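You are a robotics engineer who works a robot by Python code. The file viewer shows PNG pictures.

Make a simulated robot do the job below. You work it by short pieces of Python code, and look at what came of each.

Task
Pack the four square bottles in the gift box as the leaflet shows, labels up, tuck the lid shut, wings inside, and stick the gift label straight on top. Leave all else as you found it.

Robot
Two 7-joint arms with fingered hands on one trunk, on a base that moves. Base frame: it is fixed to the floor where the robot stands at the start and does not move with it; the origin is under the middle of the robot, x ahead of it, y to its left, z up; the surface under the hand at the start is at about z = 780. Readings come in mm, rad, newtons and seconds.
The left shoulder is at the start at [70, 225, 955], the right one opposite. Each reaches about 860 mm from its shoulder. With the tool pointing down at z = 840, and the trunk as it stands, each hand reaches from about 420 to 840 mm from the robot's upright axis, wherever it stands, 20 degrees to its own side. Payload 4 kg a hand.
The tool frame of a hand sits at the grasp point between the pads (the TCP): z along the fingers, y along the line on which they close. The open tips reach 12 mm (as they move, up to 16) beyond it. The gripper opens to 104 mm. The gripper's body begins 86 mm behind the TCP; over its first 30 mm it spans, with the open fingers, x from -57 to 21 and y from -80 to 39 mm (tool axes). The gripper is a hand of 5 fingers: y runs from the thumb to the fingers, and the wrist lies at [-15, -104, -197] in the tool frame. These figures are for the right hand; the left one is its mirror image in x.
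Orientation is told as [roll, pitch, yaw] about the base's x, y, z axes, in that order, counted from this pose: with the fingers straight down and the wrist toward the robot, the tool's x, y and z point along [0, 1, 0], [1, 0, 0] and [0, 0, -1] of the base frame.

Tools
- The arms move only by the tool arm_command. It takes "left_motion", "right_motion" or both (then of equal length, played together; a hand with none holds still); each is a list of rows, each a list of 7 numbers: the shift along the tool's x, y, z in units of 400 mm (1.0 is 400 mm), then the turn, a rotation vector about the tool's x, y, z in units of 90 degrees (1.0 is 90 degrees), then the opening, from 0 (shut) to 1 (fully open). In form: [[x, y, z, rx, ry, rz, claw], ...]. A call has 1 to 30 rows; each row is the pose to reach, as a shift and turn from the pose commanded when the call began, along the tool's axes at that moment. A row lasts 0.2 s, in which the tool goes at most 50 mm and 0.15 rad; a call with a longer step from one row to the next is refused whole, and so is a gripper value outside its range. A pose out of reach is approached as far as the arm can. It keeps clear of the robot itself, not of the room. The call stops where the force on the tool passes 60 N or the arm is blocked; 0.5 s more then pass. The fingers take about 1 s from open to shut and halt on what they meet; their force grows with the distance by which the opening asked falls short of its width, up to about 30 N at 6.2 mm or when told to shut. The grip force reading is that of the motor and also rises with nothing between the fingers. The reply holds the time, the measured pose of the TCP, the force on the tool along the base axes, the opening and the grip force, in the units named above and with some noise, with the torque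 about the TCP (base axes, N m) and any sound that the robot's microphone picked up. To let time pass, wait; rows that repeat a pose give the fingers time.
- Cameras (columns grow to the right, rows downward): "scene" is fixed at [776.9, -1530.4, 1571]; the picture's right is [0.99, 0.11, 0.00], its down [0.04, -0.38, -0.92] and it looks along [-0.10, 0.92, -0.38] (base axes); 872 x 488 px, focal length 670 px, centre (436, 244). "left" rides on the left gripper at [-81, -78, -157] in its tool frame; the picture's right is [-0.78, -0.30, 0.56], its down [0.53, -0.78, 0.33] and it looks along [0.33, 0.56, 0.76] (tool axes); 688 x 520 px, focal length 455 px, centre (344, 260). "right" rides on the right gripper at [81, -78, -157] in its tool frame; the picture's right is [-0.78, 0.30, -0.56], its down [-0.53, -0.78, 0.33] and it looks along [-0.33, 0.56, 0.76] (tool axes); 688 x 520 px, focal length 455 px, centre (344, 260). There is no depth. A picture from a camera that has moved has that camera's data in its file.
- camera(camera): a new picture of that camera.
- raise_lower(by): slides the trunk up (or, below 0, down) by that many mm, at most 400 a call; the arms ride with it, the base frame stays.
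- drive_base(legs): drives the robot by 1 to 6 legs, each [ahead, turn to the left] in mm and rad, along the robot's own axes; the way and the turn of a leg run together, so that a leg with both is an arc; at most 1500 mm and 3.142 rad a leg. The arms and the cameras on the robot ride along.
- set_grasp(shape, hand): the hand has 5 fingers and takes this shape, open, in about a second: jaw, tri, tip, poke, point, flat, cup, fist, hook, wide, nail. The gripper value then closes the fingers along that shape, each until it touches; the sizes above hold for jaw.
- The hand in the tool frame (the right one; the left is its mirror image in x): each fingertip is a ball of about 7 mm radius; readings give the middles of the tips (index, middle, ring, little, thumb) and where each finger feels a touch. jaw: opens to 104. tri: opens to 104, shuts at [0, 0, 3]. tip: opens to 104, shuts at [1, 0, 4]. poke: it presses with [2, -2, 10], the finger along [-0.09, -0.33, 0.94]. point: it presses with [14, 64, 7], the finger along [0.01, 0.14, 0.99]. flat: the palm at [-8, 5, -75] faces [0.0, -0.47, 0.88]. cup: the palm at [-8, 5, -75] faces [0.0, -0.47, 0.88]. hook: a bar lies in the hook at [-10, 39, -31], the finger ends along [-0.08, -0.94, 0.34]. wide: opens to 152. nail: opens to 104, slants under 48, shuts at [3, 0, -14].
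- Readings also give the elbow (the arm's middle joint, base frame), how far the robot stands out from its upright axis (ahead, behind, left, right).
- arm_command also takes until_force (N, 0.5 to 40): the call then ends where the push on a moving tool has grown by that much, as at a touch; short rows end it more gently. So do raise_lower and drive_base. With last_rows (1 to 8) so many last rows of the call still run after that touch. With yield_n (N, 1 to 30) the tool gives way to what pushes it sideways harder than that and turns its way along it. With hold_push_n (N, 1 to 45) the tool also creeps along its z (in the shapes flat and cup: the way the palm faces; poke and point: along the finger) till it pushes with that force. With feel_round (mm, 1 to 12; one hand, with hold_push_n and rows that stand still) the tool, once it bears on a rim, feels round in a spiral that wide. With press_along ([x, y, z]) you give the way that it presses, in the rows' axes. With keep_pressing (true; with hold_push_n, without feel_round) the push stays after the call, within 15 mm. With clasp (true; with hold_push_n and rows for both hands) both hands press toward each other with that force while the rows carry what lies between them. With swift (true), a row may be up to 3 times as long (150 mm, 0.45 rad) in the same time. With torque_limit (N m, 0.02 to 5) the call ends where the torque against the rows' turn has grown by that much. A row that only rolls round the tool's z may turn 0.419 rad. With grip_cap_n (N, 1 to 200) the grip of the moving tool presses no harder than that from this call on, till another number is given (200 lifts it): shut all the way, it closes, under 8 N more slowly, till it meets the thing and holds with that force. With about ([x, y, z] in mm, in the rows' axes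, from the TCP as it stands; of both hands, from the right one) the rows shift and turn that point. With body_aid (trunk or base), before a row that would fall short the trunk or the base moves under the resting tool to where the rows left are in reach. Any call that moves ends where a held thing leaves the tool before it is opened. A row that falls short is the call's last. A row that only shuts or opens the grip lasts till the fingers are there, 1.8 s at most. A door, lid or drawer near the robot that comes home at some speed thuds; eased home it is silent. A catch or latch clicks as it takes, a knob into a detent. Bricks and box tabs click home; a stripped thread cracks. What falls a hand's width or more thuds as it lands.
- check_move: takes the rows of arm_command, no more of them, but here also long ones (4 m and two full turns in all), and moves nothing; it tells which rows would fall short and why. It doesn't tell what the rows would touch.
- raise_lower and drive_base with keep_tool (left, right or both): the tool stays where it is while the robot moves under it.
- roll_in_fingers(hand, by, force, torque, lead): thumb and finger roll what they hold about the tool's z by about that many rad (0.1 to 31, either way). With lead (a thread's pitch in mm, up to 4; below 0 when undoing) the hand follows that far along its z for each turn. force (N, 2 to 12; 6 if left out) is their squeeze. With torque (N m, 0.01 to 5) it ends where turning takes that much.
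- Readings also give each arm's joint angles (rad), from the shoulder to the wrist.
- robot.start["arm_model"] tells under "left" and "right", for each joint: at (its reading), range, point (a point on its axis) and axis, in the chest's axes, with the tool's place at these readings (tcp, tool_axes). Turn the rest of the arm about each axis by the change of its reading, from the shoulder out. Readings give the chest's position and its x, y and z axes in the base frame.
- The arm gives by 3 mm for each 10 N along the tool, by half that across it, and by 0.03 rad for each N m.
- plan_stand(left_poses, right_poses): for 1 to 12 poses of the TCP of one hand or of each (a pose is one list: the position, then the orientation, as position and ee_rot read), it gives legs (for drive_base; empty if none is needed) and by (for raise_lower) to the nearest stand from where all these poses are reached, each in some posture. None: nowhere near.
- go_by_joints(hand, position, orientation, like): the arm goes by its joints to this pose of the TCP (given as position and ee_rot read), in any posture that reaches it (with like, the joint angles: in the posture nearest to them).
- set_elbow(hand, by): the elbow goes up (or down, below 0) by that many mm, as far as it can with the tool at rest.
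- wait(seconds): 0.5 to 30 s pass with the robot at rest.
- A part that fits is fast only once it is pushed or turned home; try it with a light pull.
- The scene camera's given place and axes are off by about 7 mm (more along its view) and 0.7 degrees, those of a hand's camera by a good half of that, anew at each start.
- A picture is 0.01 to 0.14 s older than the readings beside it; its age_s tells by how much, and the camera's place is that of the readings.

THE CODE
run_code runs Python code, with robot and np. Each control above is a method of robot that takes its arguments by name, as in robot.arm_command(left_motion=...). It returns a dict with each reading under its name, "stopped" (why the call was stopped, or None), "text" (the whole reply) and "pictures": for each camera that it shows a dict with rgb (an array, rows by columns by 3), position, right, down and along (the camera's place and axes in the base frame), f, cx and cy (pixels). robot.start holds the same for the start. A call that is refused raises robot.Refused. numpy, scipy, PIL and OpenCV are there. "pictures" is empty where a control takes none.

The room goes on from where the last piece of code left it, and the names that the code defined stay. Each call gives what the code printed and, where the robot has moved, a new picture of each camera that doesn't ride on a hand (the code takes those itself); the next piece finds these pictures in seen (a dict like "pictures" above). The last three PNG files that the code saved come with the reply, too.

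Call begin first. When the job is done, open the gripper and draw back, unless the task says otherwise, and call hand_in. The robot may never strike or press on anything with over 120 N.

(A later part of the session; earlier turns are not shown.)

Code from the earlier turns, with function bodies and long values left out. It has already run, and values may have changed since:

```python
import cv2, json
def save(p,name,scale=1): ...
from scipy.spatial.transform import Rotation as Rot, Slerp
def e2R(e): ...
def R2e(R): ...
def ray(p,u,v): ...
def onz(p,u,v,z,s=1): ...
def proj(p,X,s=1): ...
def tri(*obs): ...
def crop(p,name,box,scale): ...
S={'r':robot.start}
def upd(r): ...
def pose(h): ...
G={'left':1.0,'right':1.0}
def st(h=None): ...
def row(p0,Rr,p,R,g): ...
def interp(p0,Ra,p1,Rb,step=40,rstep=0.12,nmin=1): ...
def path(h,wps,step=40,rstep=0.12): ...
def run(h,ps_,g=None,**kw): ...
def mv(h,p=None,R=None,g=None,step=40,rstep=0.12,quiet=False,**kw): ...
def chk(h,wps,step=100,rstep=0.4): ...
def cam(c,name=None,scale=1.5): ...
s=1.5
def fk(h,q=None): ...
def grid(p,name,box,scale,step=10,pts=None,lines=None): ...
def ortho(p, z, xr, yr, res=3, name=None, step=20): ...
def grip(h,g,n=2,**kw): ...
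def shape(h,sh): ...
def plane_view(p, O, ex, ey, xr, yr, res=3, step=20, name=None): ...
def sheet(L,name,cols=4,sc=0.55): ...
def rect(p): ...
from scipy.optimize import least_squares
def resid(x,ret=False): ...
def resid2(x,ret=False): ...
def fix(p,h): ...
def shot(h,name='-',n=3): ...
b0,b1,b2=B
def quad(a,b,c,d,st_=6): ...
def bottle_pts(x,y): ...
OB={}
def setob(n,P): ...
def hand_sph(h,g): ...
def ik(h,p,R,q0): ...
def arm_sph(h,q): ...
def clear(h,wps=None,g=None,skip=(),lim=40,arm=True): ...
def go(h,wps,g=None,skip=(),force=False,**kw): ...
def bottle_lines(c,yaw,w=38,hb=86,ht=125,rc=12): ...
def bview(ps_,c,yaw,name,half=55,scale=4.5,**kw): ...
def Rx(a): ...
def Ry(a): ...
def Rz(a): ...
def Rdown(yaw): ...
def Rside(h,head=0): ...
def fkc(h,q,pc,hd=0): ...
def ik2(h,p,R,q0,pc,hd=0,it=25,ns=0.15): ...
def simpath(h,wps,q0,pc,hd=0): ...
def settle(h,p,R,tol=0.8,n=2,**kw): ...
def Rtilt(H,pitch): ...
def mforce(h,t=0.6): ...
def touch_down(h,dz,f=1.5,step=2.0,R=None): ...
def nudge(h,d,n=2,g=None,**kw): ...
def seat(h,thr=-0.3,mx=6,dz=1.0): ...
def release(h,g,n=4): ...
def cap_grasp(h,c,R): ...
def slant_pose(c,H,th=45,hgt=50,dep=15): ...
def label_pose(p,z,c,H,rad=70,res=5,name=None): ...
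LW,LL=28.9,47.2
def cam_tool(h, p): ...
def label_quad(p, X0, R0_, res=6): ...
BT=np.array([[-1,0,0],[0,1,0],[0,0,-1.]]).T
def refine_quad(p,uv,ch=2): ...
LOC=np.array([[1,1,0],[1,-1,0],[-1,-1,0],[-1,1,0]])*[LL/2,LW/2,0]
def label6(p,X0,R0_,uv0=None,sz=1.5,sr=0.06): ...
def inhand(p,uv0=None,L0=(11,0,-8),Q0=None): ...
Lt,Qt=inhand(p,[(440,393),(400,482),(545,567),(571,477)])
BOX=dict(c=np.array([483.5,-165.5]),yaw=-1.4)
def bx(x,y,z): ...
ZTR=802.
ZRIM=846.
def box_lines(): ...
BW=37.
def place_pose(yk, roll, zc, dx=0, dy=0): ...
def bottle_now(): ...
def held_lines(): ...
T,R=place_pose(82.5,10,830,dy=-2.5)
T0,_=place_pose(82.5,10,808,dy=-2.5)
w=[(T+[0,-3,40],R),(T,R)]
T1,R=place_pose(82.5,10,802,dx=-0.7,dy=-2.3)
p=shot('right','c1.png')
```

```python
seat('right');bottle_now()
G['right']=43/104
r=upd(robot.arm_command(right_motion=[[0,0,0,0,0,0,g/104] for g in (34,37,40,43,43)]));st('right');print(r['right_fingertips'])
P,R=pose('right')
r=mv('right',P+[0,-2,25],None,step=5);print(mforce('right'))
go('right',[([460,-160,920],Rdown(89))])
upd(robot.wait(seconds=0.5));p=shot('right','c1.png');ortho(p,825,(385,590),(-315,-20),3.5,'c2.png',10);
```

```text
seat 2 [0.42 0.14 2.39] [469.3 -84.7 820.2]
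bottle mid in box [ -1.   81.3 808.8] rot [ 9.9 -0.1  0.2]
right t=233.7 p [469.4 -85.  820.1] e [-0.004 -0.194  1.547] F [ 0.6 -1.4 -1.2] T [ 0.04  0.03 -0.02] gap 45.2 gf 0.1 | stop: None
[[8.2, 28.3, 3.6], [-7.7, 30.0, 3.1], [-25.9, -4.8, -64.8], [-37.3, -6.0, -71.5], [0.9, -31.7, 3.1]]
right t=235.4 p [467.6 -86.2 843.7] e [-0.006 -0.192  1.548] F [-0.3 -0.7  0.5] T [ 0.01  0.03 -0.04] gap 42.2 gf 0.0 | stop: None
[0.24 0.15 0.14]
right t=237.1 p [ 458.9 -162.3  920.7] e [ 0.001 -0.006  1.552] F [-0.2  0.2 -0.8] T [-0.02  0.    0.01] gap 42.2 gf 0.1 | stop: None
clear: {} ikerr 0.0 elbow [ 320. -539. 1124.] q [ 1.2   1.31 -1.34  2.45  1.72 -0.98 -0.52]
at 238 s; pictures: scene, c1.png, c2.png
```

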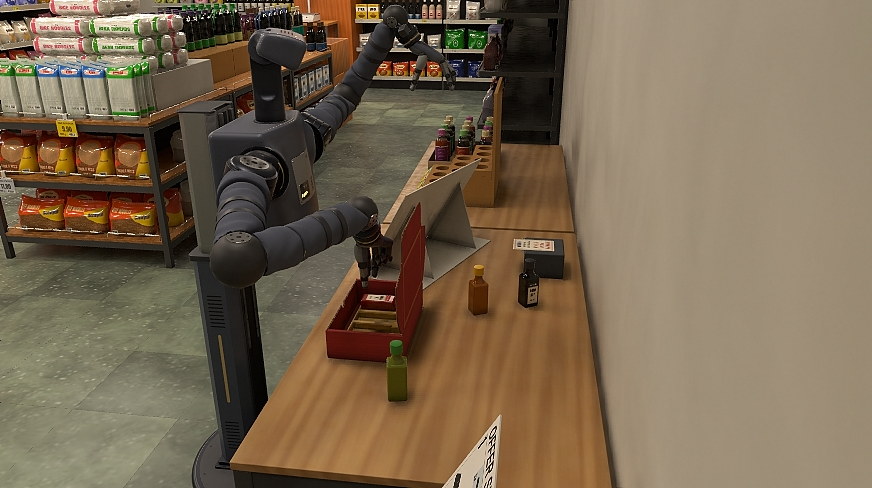

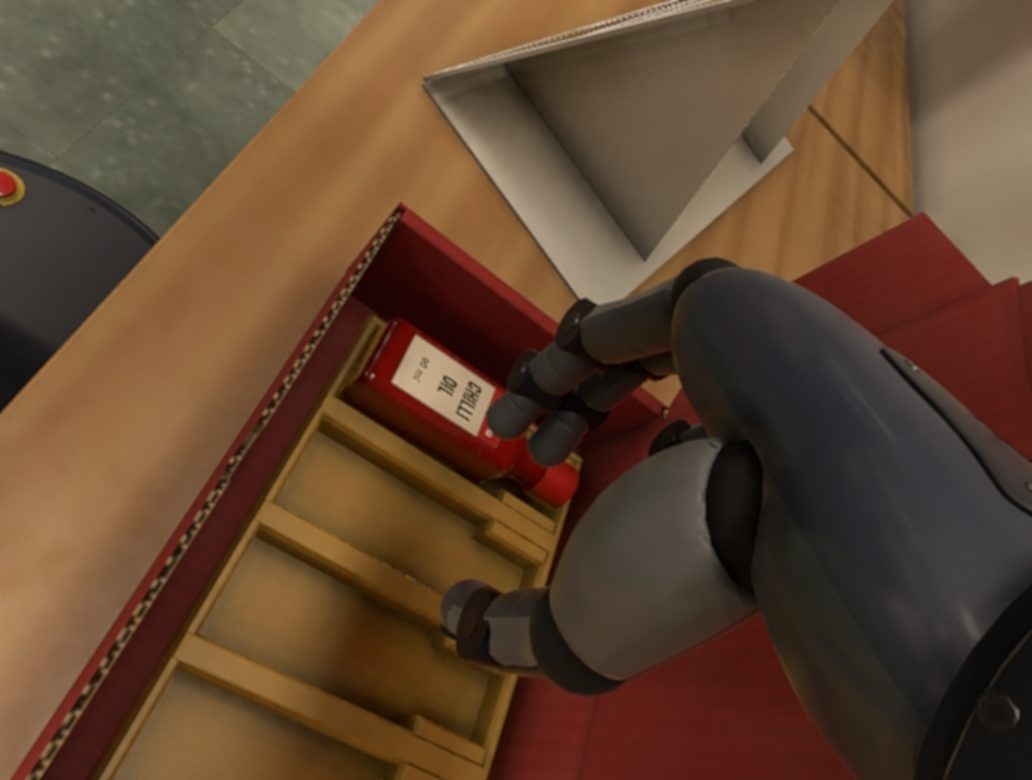

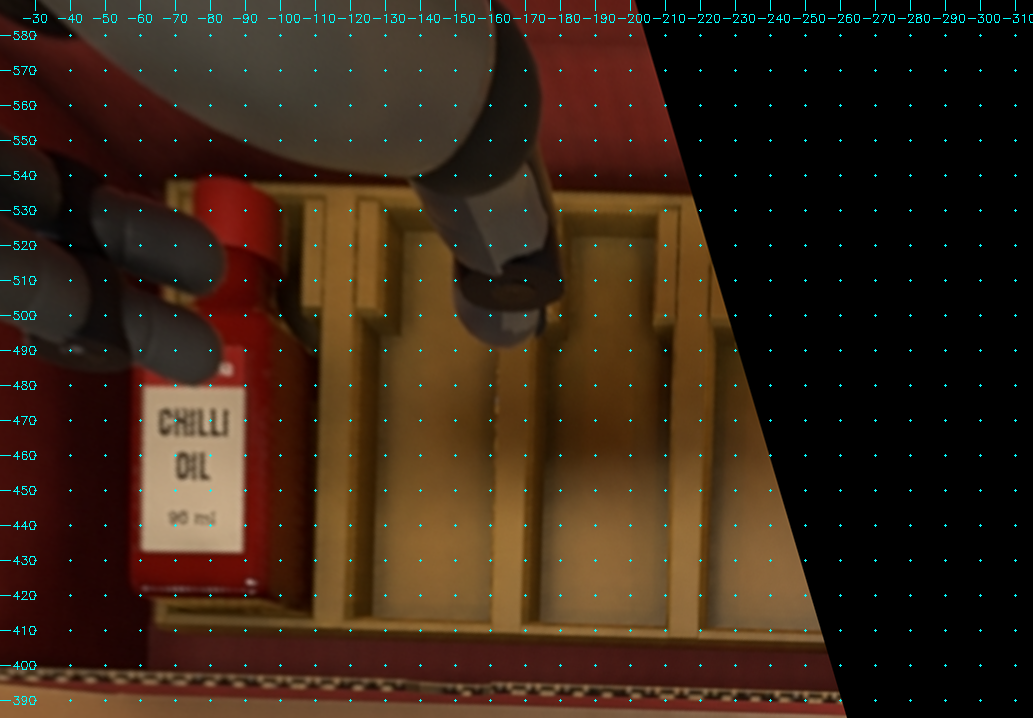

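```python
X,Q,e=label6(p,np.array([456,-75,825.]),Rz(-1),[(414,335),(391,381),(476,434),(495,388)],sz=5,sr=0.2);print(X,Rot.from_matrix(Q).as_euler('xyz',degrees=True),e)
grid(p,'c1.png',(60,120,460,520),2.6,0,lines=box_lines());
go('right',[([455,-60,930],Rdown(89))])
upd(robot.wait(seconds=0.5));p2=shot('right');grid(p2,'c2.png',(60,120,460,520),2.6,0,lines=box_lines());
```

```text
[455.767 -75.579 825.839] [ 0.331  0.273 -0.562] 0.02033892272140747
right t=238.7 p [457.9 -61.1 931.4] e [-0.002  0.004  1.553] F [-0.1 -0.1  0. ] T [ 0.02  0.02 -0.01] gap 41.8 gf 0.0 | stop: None
clear: {} ikerr 0.0 elbow [ 434. -472. 1098.] q [ 1.28  0.9  -1.38  2.44  1.45 -1.04 -0.04]
at 239 s; pictures: scene, c1.png, c2.png
```

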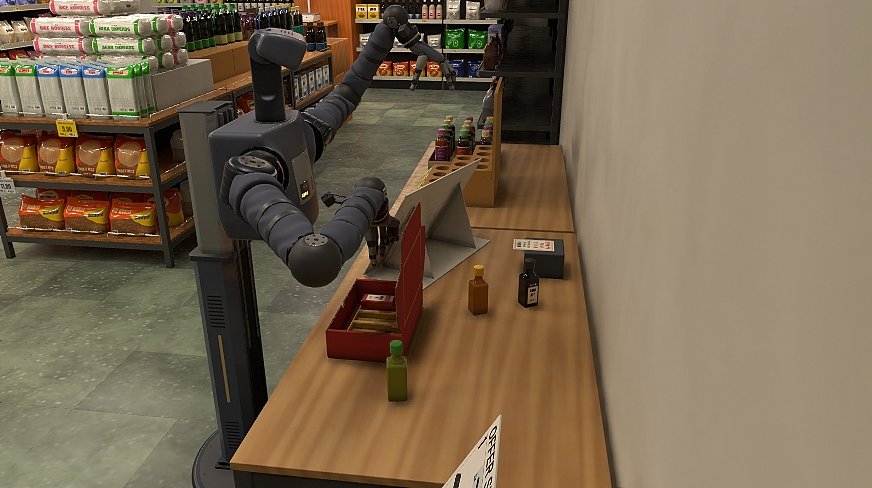

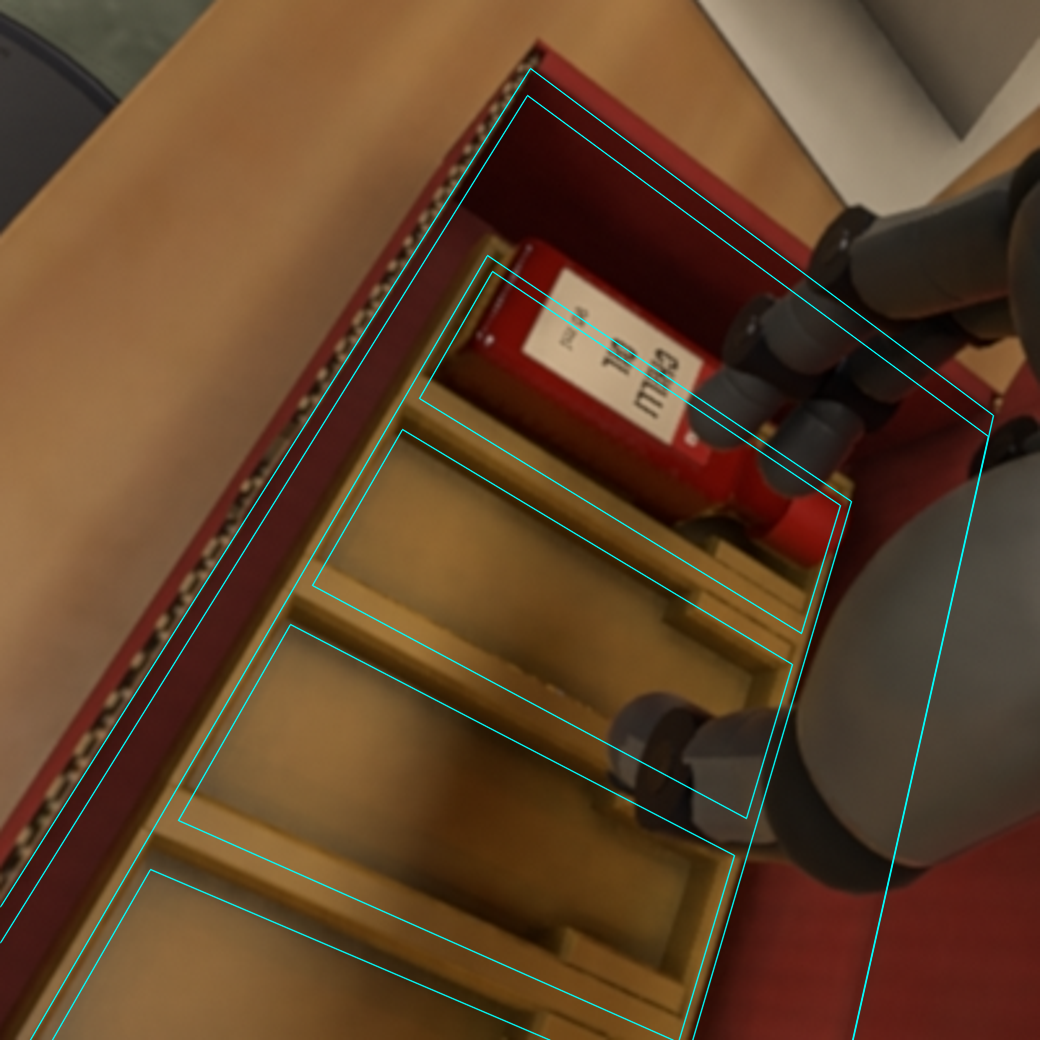

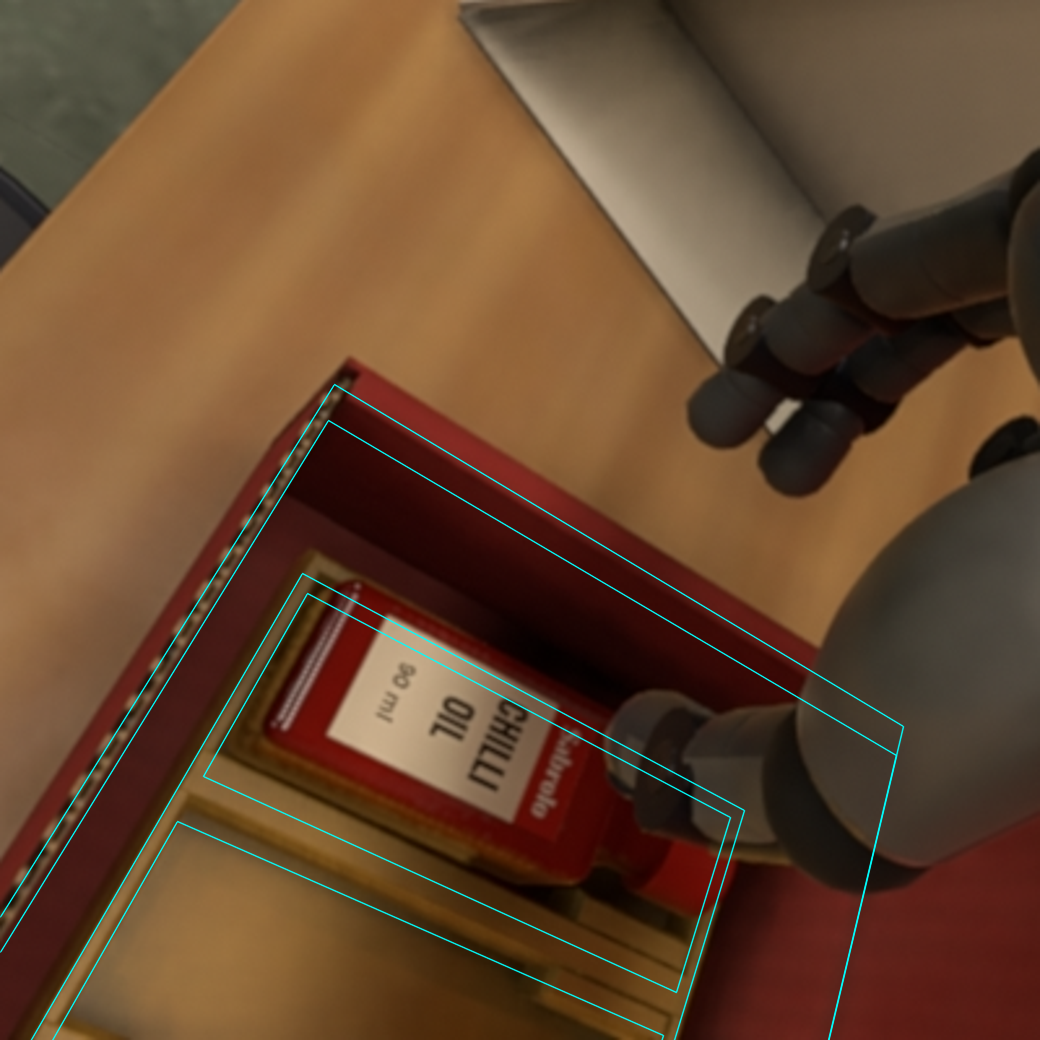

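```python
BOX['c']=np.array([482.5,-160.5])
go('right',[([450,-300,960],Rdown(89)),([480,-470,1050],Rdown(95))])
r=upd(robot.raise_lower(by=120));st();print(r['chest position'])
w=[([620,-450,1130],Rdown(100)),([720,-330,1100],Rdown(105)),([720,-150,1020],Rdown(110)),([706,-35,950],Rdown(110)),([706,-35,897],Rdown(110))]
print(chk('right',w).split('\n')[0]);clear('right',w,g=52,lim=80,skip=['amber'])
```

```text
right t=242.2 p [ 480.1 -468.8 1049.7] e [-0.004  0.001  1.655] F [ 0.3 -0.3 -0.1] T [-0.02 -0.01 -0.02] gap 41.8 gf 0.1 | stop: None
clear: {} ikerr 0.0 elbow [ 202. -554. 1170.] q [ 1.32  1.7  -1.07  1.69  2.3  -1.81 -1.48]
left t=244.3 p [ 532.7  480.6 1370.7] e [ 0.    -0.002  0.201] F [0.3 0.  0. ] T [-0.05  0.    0.  ] gap 103.5 gf 0.0 | stop: None
right t=244.3 p [ 480.2 -468.7 1168.2] e [-0.002  0.003  1.653] F [ 0.   0.4 -0.1] T [ 0.   -0.04  0.02] gap 41.8 gf 0.1 | stop: None
[152.3, 0.8, 1279.6]
every row is in reach
clear: {('arm', 'lid'): (21.1, 'wp', 24, 'sph', 15), ('hand', 'lid'): (77.8, 'wp', 24, 'sph', 24), ('hand', 'black'): (79.4, 'wp', 24, 'sph', 13)} ikerr 0.0 elbow [ 516. -315. 1157.] q [ 1.16  0.34 -1.43  1.06  1.88 -1.2  -1.38]
at 244 s; pictures: scene
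```

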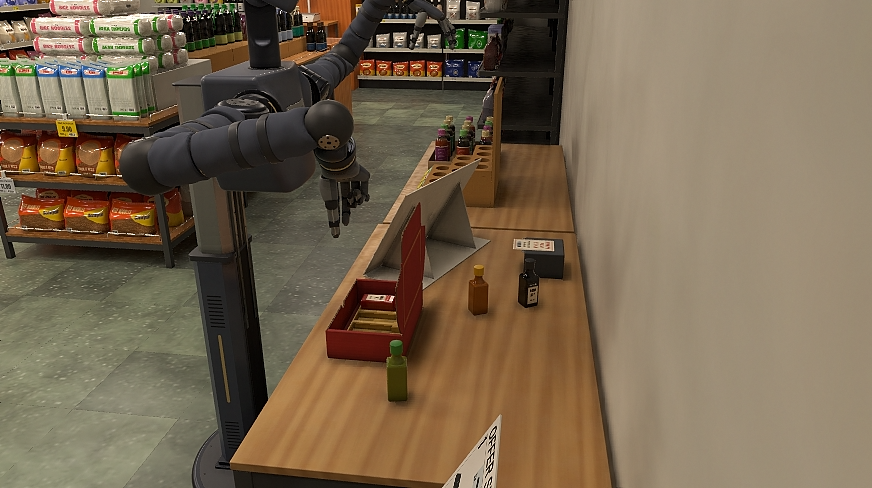

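```python
go('right',[([620,-450,1130],Rdown(100)),([720,-330,1100],Rdown(100)),([715,-150,1050],Rdown(100))])
r=upd(robot.set_elbow(hand='right',by=100));st('right');print(r['right_elbow'],r['right_joint angles'])
w=[([706,-35,960],Rdown(100)),([706,-35,897],Rdown(100))]
print(chk('right',w).split('\n')[0]);clear('right',w,g=52,lim=80,skip=['amber'])
p=shot('right','c1.png')
```

```text
right t=247.6 p [ 713.  -151.  1054.5] e [ 0.    -0.005  1.749] F [ 0.  -0.2 -0.4] T [ 0.01 -0.01  0.  ] gap 41.8 gf 0.2 | stop: None
clear: {} ikerr 0.0 elbow [ 485. -416. 1215.] q [ 1.32  0.67 -1.23  1.34  1.92 -1.41 -1.13]
right t=249.1 p [ 713.1 -150.9 1054.8] e [ 0.    -0.005  1.751] F [-0.1  0.3 -0.1] T [-0.02  0.   -0.03] gap 41.8 gf 0.1 | stop: None
[489.9, -414.6, 1315.3] [1.754, 0.667, -1.946, 1.344, 2.421, -1.127, -1.339]
every row is in reach
clear: {('hand', 'lid'): (60.8, 'wp', 7, 'sph', 24), ('hand', 'black'): (77.1, 'wp', 7, 'sph', 13), ('arm', 'lid'): (67.9, 'wp', 7, 'sph', 17)} ikerr 0.0 elbow [ 534. -326. 1229.] q [ 1.46  0.37 -1.98  1.18  2.36 -0.83 -1.34]
at 249 s; pictures: scene, c1.png
```

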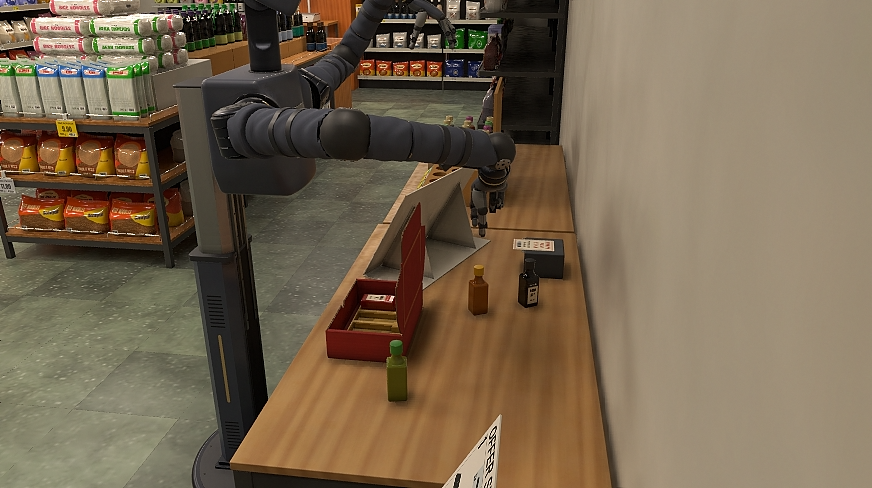

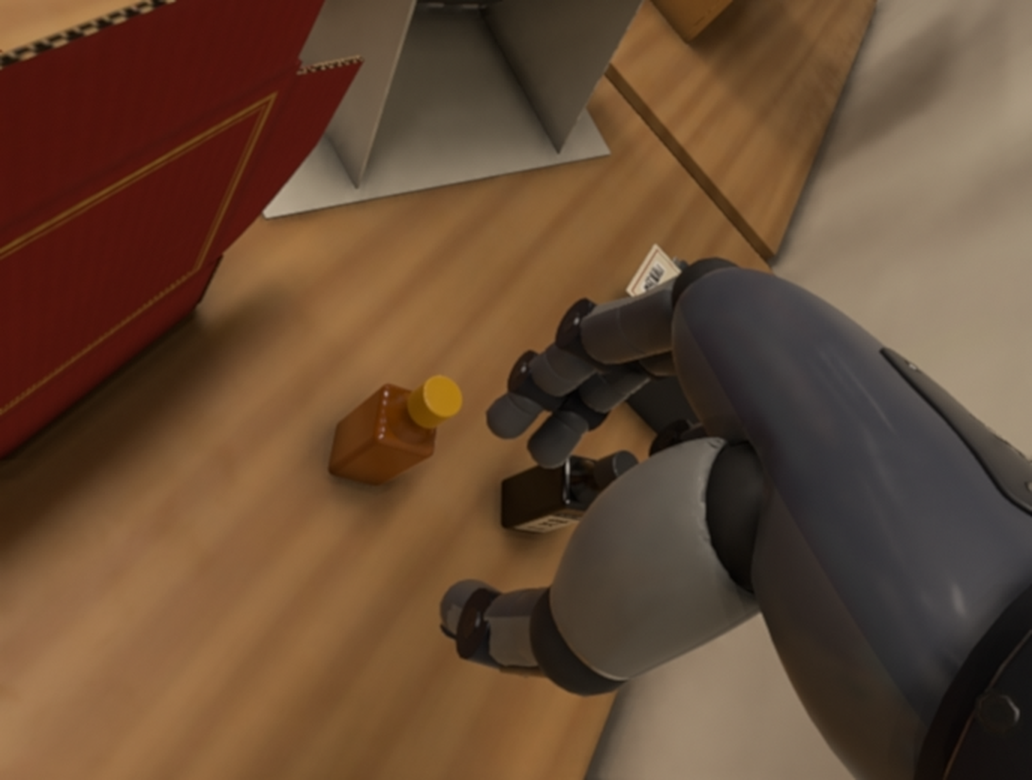

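```python
print(onz(p,442,396,904,s))
go('right',[([706,-35,945],Rdown(100))],g=54/104,step=20);clear('right',lim=90,skip=['amber'])
upd(robot.wait(seconds=0.5));p=shot('right','c1.png')
ortho(p,864,(660,760),(-85,15),5,'c2.png',10);
```

```text
[706.713 -35.469 904.   ]
right t=251.3 p [703.2 -31.5 940.8] e [0.005 0.001 1.745] F [-0.5 -1.1  0. ] T [-0.01 -0.04  0.04] gap 52.0 gf 0.0 | stop: None
clear: {('hand', 'amber'): (29.6, 'wp', 0, 'sph', 15)} ikerr 0.0 elbow [ 534. -334. 1254.] q [ 1.54  0.39 -1.96  1.26  2.34 -0.86 -1.25]
clear: {('hand', 'lid'): (62.3, 'wp', 0, 'sph', 24)} ikerr 0.0 elbow [ 534. -334. 1254.] q [ 1.54  0.39 -1.96  1.26  2.34 -0.86 -1.25]
at 252 s; pictures: scene, c1.png, c2.png
```

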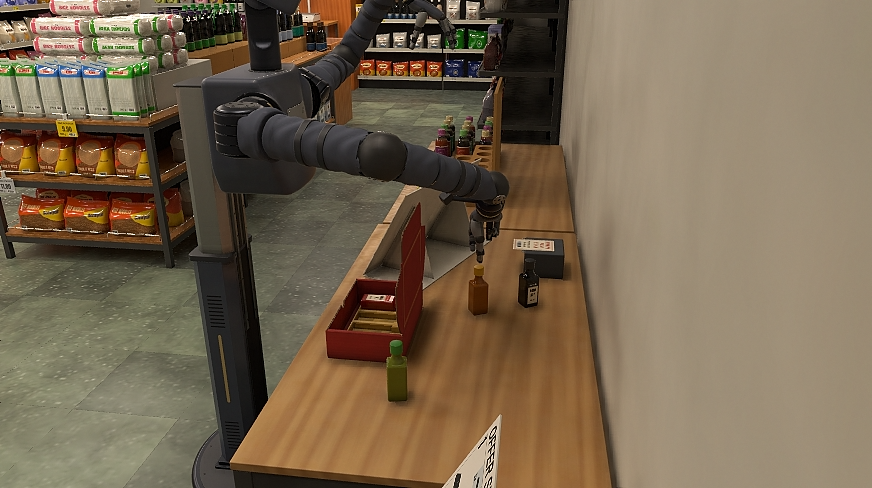

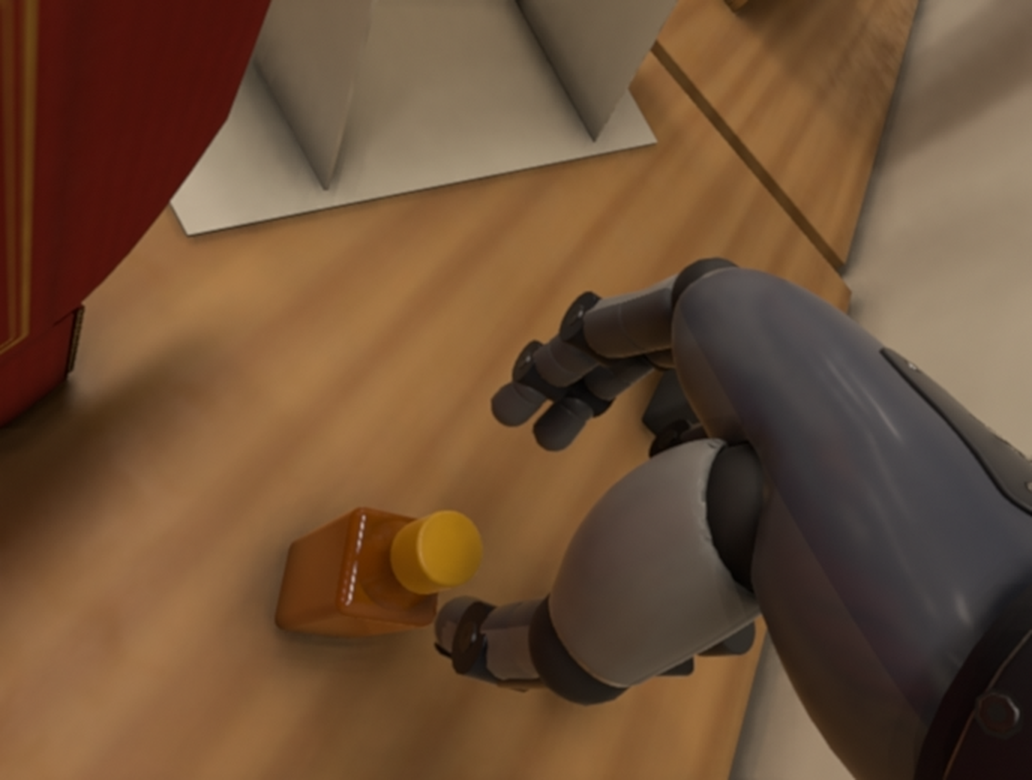

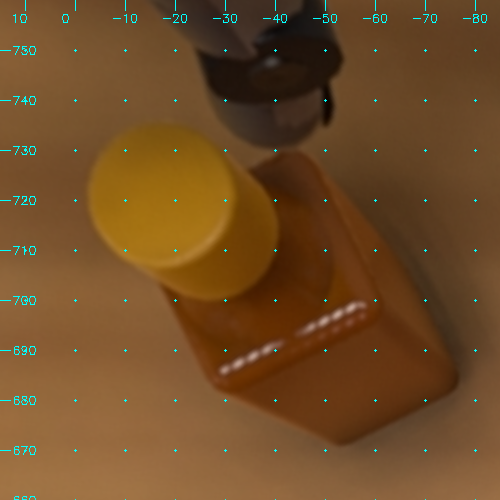

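```python
c=onz(p,449,547,904,s);print(c)
del OB['amber']
if cap_grasp('right',c,Rdown(100)):
    clear('right',lim=90)
    P=pose('right')[0];mv('right',P+[0,0,40],None,step=10);print(mforce('right'))
    w=[([715,-150,1000],Rdown(100)),([720,-330,1010],Rdown(100)),([680,-500,1000],Rdown(90)),([560,-540,980],Rdown(60))]
    clear('right',w);go('right',w,step=25)
    print(mforce('right'))
```

```text
[706.34  -35.535 904.   ]
right t=257.4 p [705.7 -38.4 896. ] e [-0.001  0.005  1.743] F [-0.3  0.1 -0.3] T [0.01 0.01 0.01] gap 12.9 gf 11.6 | stop: None
[[9.8, 12.2, 5.1], [-8.8, 14.5, 4.4], [-25.3, -7.1, -58.7], [-35.6, -8.7, -65.6], [0.0, -17.3, 3.4]] [[6.5, 8.0, 5.5], [-7.2, 11.1, 4.0], None, None, [0.4, -12.7, 2.7]]
clear: {('hand', 'lid'): (60.0, 'wp', 0, 'sph', 24), ('hand', 'black'): (78.0, 'wp', 0, 'sph', 13), ('arm', 'lid'): (66.5, 'wp', 0, 'sph', 17)} ikerr 0.0 elbow [ 532. -328. 1227.] q [ 1.46  0.38 -1.97  1.19  2.34 -0.83 -1.33]
right t=258.7 p [705.2 -37.6 935.9] e [-0.001  0.005  1.743] F [ 0.1 -0.5 -2.1] T [ 0.    0.05 -0.03] gap 13.1 gf 14.5 | stop: None
[-0.4   0.22 -2.27]
clear: {} ikerr 0.0 elbow [ 236. -555. 1271.] q [ 1.62  1.59 -1.93  1.38  2.32 -1.14 -1.52]
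right t=265.1 p [ 562.  -542.6  978.5] e [-0.001 -0.005  1.057] F [ 0.2  0.1 -1.7] T [ 0.01 -0.02 -0.02] gap 12.6 gf 15.2 | stop: None
clear: {} ikerr 0.0 elbow [ 241. -555. 1271.] q [ 1.51  1.57 -1.83  1.35  2.33 -1.14 -1.54]
[ 0.68  0.01 -2.18]
at 266 s; pictures: scene
```

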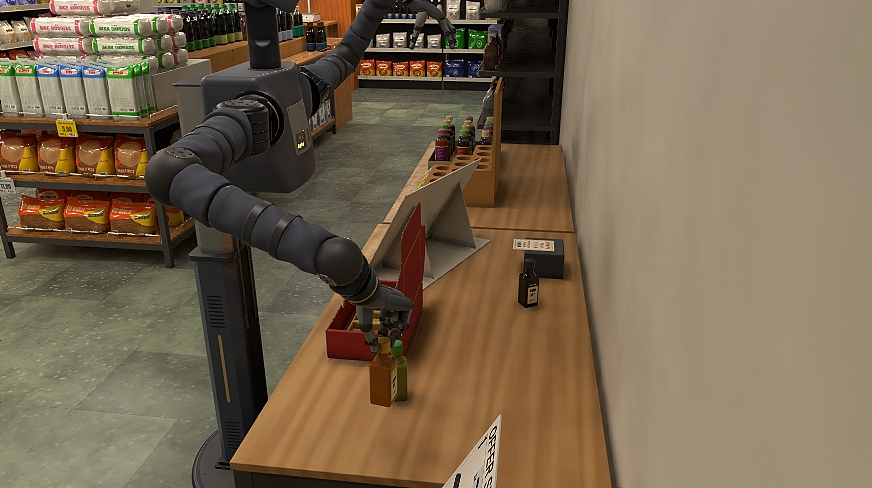

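```python
r=upd(robot.raise_lower(by=-120,keep_tool='right'));st();print(r['chest position'])
w=[([520,-540,965],Rdown(-10)),([500,-535,950],Rdown(-84)),([500,-535,910],Rdown(-84))]
print(chk('right',w,rstep=0.2).split('\n')[0]);clear('right',w,lim=60)
```

```text
left t=268.1 p [ 532.9  479.7 1251. ] e [ 0.001 -0.002  0.201] F [-0.4 -1.1 -0.8] T [0.03 0.01 0.02] gap 103.5 gf 0.1 | stop: None
right t=268.1 p [ 563.6 -542.5  980.2] e [-0.001 -0.005  1.057] F [-0.5 -0.1 -2. ] T [-0.01  0.02 -0.01] gap 12.0 gf 15.0 | stop: None
[152.7, 0.7, 1156.2]
every row is in reach
clear: {} ikerr 0.0 elbow [ 192. -553. 1154.] q [ 1.55  1.73 -1.72  2.19  0.87 -1.67  1.95]
at 268 s; pictures: scene
```

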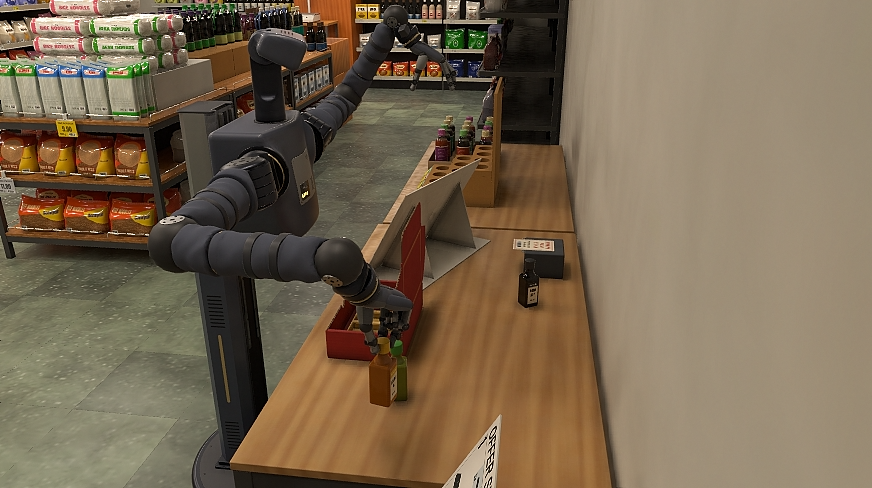

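```python
go('right',w,step=20,rstep=0.1);print(mforce('right'),S['r']['right_fingertips'])
touch_down('right',22);seat('right');release('right',60/104)
P=pose('right')[0]
go('right',[(P+[0,0,40],None),([445,-550,955],Rtilt(20,-20))],g=75/104)
upd(robot.wait(seconds=0.5));p=shot('right','c1.png')
ortho(p,864,(450,550),(-585,-485),5,'c2.png',10);
```

```text
right t=274.2 p [ 499.4 -536.2  908.9] e [-0.006  0.002 -1.467] F [-1.  -0.3 -2.1] T [-0.02 -0.01 -0.04] gap 12.2 gf 15.6 | stop: None
clear: {} ikerr 0.0 elbow [ 192. -554. 1152.] q [ 1.44  1.72 -1.6   2.18  0.9  -1.67  1.94]
[-0.24 -0.1  -1.58] [[10.3, 7.7, 3.8], [-6.3, 14.1, 3.5], [-24.8, -5.6, -65.4], [-37.4, -5.4, -69.7], [-0.4, -17.8, 2.5]]
right t=276.8 p [ 499.4 -534.5  896. ] e [-0.006  0.002 -1.465] F [-0.4 -0.3 -1.5] T [-0.02 -0.02 -0.03] gap 11.7 gf 15.3 | stop: stopped in row 8 (right hand): the force on the tool changed by as much as was asked; the commanded pose now lies on the row's line, as far along as the tool got
seat 1 [-0.09 -0.24 -0.17] [ 499.5 -534.8  895.9]
right t=282.7 p [ 445.3 -549.7  953.6] e [ 0.356 -0.004 -1.227] F [-0.6  0.  -0.6] T [ 0.02 -0.02 -0.02] gap 76.6 gf 0.0 | stop: None
clear: {} ikerr 0.0 elbow [  22. -487. 1152.] q [ 1.56  2.28 -1.63  2.37  0.91 -1.09  1.61]
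at 283 s; pictures: scene, c1.png, c2.png
```

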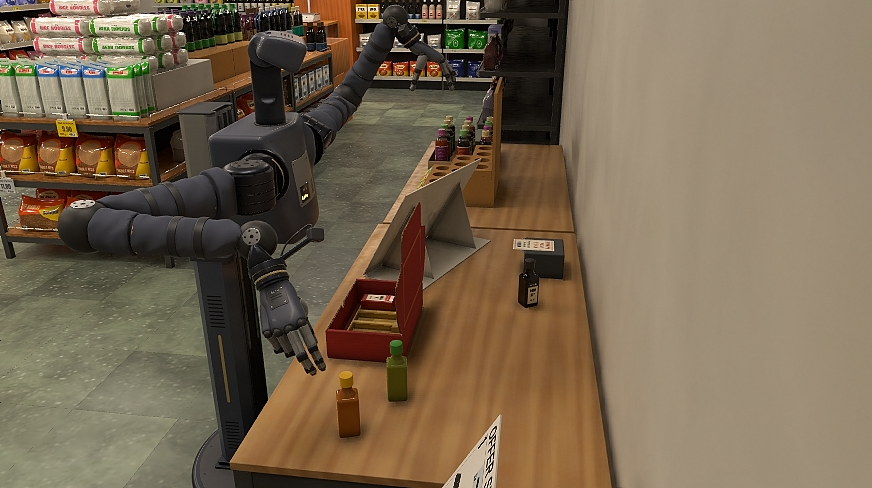

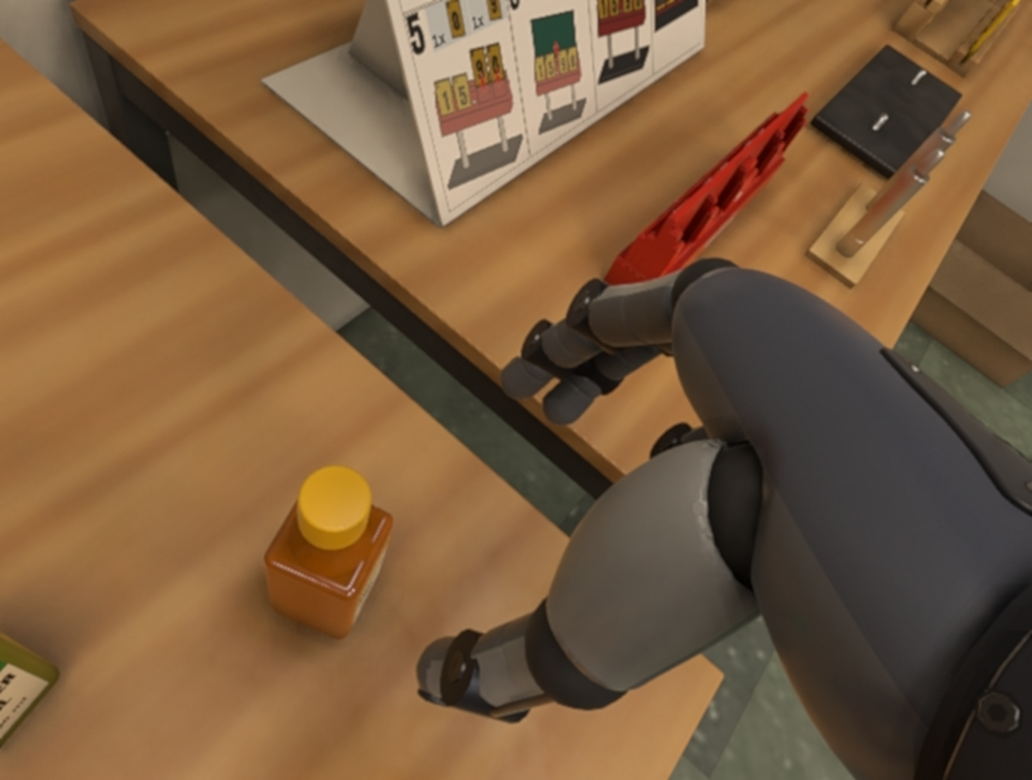

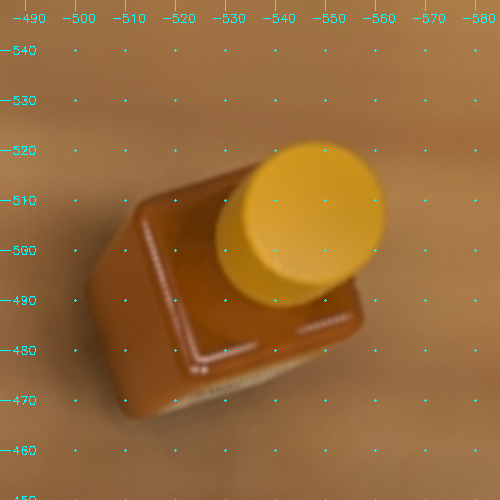

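```python
def slant_grasp(c,H,th=45):
    T,R=slant_pose(c,H,th)
    if go('right',[(T-R[:,2]*80,R)],g=75/104) is None: return False
    mv('right',T-R[:,2]*30,R,step=15,quiet=True)
    r=mv('right',T,R,step=6,until_force=3,quiet=True)
    if r['stopped']: print(r['stopped']);return False
    settle('right',T,R,n=1,tol=1.5)
    r=grip('right',0,n=3,grip_cap_n=20);st('right');print(r['right_fingertips'],r.get('right_touch'))
    if r['right_finger_gap']<26: return False
    P=pose('right')[0];mv('right',P+[0,0,50],None,step=12,quiet=True);f=mforce('right');print(f)
    return f[2]<-1
def lay(X=395,Y=-548,H2=40,via=(440,-545,890),th=45):
    w=[(list(via),Rtilt(H2,0)),([X,Y,860],Rtilt(H2,th)),([X,Y,818],Rtilt(H2,th))]
    if go('right',w,step=25,rstep=0.1) is None: return False
    f=mforce('right');print(f)
    if f[2]>-1: return False
    touch_down('right',22);seat('right');release('right',70/104,n=5)
    P,R=pose('right')
    go('right',[(P+[0,0,50],None),([X+5,Y+8,900],Rtilt(H2,0))])
    return True
c=onz(p,336,499,904,s);print(c)
ok=slant_grasp(c,18) and lay()
print(ok)
if ok:
    w=[([500,-540,970],Rdown(-20)),([500,-540,970],Rdown(60)),([470,-530,950],Rdown(130)),([395,-548,880],Rdown(130))]
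    go('right',w)
    upd(robot.wait(seconds=0.5));p=shot('right','c1.png')
    lc,la,sz=label_pose(p,817.5,(385,-550),40,name='c2.png');print(lc,la,sz)
```

```text
[ 496.988 -535.628  904.   ]
right t=284.3 p [ 438.3 -555.1  890.9] e [ 0.791  0.001 -1.25 ] F [-0.3 -0.4 -0.6] T [ 0.03 -0.02 -0.03] gap 76.6 gf 0.0 | stop: None
clear: {} ikerr 0.0 elbow [ -30. -433. 1099.] q [ 1.73  2.52 -2.09  2.26  0.58 -0.46  1.77]
right t=290.9 p [ 491.5 -537.1  831.5] e [ 0.788  0.    -1.258] F [0.8 0.3 0. ] T [ 0.01 -0.01  0.03] gap 30.9 gf 19.7 | stop: None
[[8.9, 21.0, 3.7], [-7.6, 21.5, 5.1], [-25.5, -5.3, -65.2], [-37.2, -5.9, -69.6], [0.8, -28.2, 3.4]] [[9.1, 16.7, 4.0], [-7.9, 16.6, 3.3], None, None, [-0.6, -22.6, 2.8]]
[ 0.2  -0.09 -1.75]
right t=297.1 p [ 392.6 -549.3  818.4] e [-0.788 -0.001 -0.874] F [ 0.1 -1.2 -2.7] T [-0.01 -0.03 -0.02] gap 30.9 gf 20.0 | stop: None
clear: {('hand', 'table'): (22.8, 'wp', 0, 'sph', 0)} ikerr 0.0 elbow [ 230. -556. 1143.] q [ 0.96  1.6  -1.69  2.23  0.48 -1.79  1.49]
[ 0.17  0.33 -1.83]
right t=300.1 p [ 395.2 -549.7  802. ] e [-0.786  0.002 -0.874] F [-0.2  0.5 -1.9] T [-0.01  0.   -0.03] gap 30.8 gf 20.1 | stop: stopped in row 10 (right hand): the force on the tool changed by as much as was asked; the commanded pose now lies on the row's line, as far along as the tool got
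seat 2 [ 0.08 -1.8   2.2 ] [ 396.2 -547.7  802.8]
right t=307.9 p [ 397.5 -540.3  899.1] e [-0.003  0.001 -0.87 ] F [0.4 0.1 0.5] T [0.02 0.   0.01] gap 70.9 gf 0.1 | stop: None
clear: {} ikerr 0.0 elbow [  39. -491. 1226.] q [ 1.19  2.27 -1.64  2.4   0.77 -0.9   1.39]
True
right t=315.6 p [ 397.3 -549.6  881.5] e [0.006 0.003 2.265] F [ 0.6 -1.1  0.2] T [-0.04 -0.02  0.02] gap 70.9 gf 0.1 | stop: None
clear: {} ikerr 0.0 elbow [ 186. -552. 1165.] q [ 1.19  1.76 -1.48  1.6   2.04 -1.78 -2.44]
[ 377.16 -557.52] 40.601288 (np.float32(55.187107), np.float32(30.153328))
at 316 s; pictures: scene, c1.png, c2.png
```

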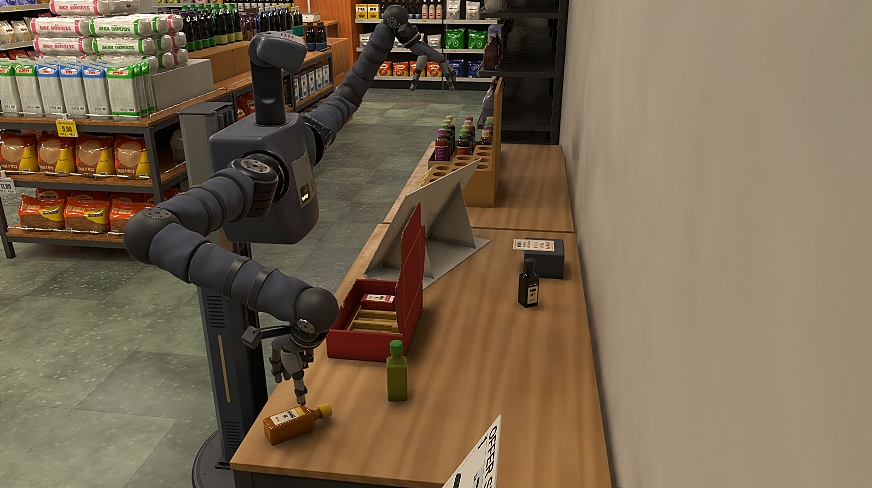

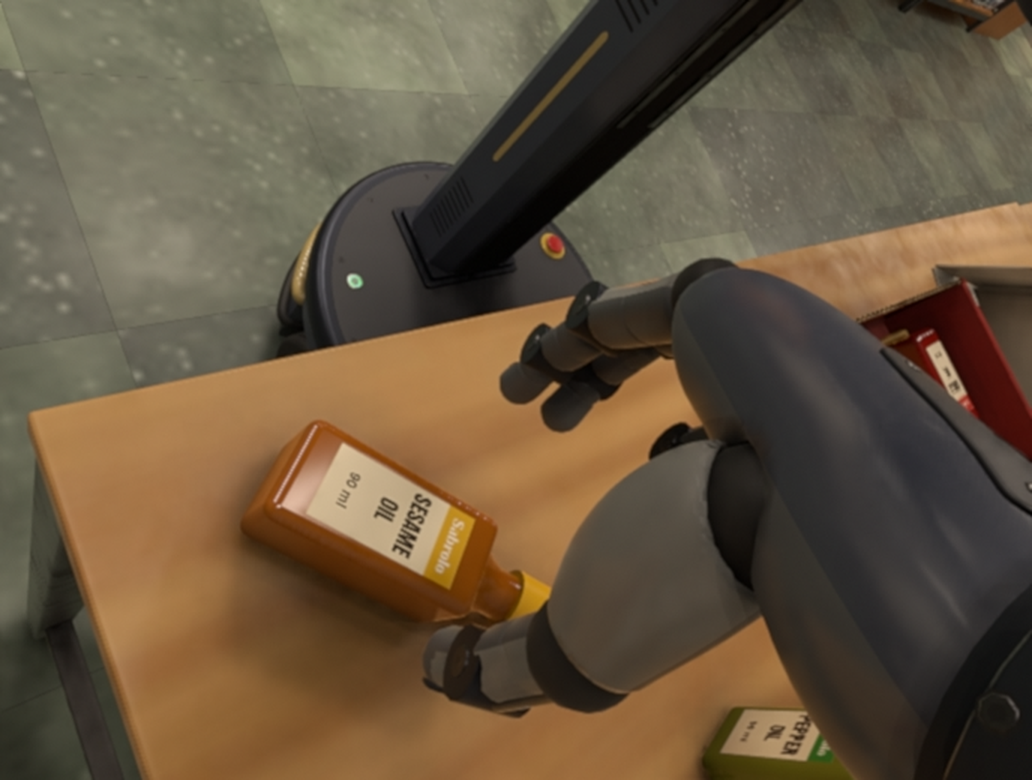

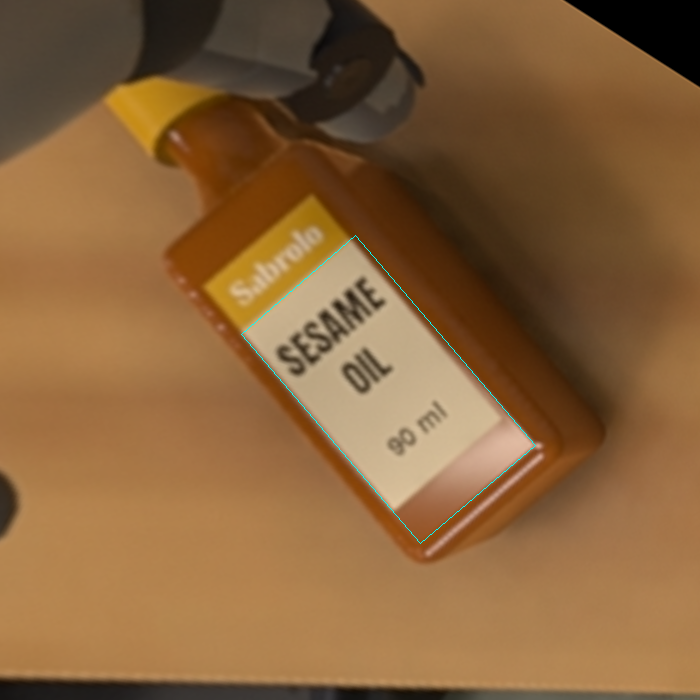

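```python
def top_grasp(p,uv,guess,zg=812.5,along=13.5):
    X,Q,e=label6(p,np.array([*guess[:2],817.5]),Rz(guess[2]),uv,sz=0.5,sr=0.01);la=np.degrees(np.arctan2(Q[1,0],Q[0,0]));print(X,la,e)
    T=np.r_[X[:2]+Q[:2,0]*along,zg];R=Rdown(90+la)
    if go('right',[(T+[0,0,25],R)],g=58/104) is None: return False
    r=mv('right',T+[0,0,1],R,step=4,until_force=3,quiet=True)
    if r['stopped']: print(r['stopped']);return False
    P,Rr=pose('right')
    if np.linalg.norm(P-T)>1.5: run('right',[(P+(T-P)*0.7,R)]*2)
    r=grip('right',0,n=3,grip_cap_n=20);st('right');print(r['right_fingertips'],r.get('right_touch'))
    P=pose('right')[0];mv('right',P+[0,0,40],None,step=10,quiet=True);f=mforce('right');print(f)
    return f[2]<-1
ok=top_grasp(p,[(343,443),(306,513),(421,577),(451,505)],(380,-555,40.5))
if ok:
    go('right',[([420,-500,920],Rdown(110)),([465,-300,920],Rdown(89)),([468,-165,895],Rdown(88.6))],step=30)
    upd(robot.wait(seconds=0.5));p=shot('right','c1.png');grid(p,'c2.png',(0,140,400,520),2.6,0,lines=box_lines());
```

```text
[ 380.172 -554.387  817.886] 40.96045518261493 0.6184470896512835
right t=317.0 p [ 388.6 -545.1  836.4] e [ 0.004 -0.005  2.29 ] F [-0.3 -0.1  0.4] T [-0.01  0.01  0.03] gap 53.6 gf 0.0 | stop: None
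clear: {} ikerr 0.0 elbow [ 194. -553. 1162.] q [ 1.13  1.73 -1.56  1.6   2.04 -1.65 -2.51]
right t=321.4 p [ 389.2 -546.2  813.6] e [ 0.006 -0.002  2.282] F [ 0.2 -0.1 -0.4] T [0.01 0.   0.  ] gap 32.4 gf 19.9 | stop: None
[[8.1, 22.3, 4.1], [-9.1, 21.7, 2.9], [-24.7, -7.1, -63.2], [-36.5, -7.3, -68.3], [-0.2, -27.6, 2.8]] [[8.3, 18.2, 3.8], [-8.3, 18.7, 3.3], None, None, [-0.5, -22.9, 2.7]]
[-0.06 -0.23 -2.  ]
right t=327.6 p [ 467.2 -165.   896. ] e [-0.007  0.005  1.545] F [ 0.  -0.1 -2.1] T [-0.03 -0.03  0.  ] gap 32.1 gf 20.6 | stop: None
clear: {('hand', 'lid'): (38.3, 'wp', 0, 'sph', 20), ('arm', 'lid'): (32.4, 'wp', 0, 'sph', 23)} ikerr 0.0 elbow [ 324. -538. 1119.] q [ 1.22  1.3  -1.43  2.41  1.67 -0.93 -0.55]
at 328 s; pictures: scene, c1.png, c2.png
```

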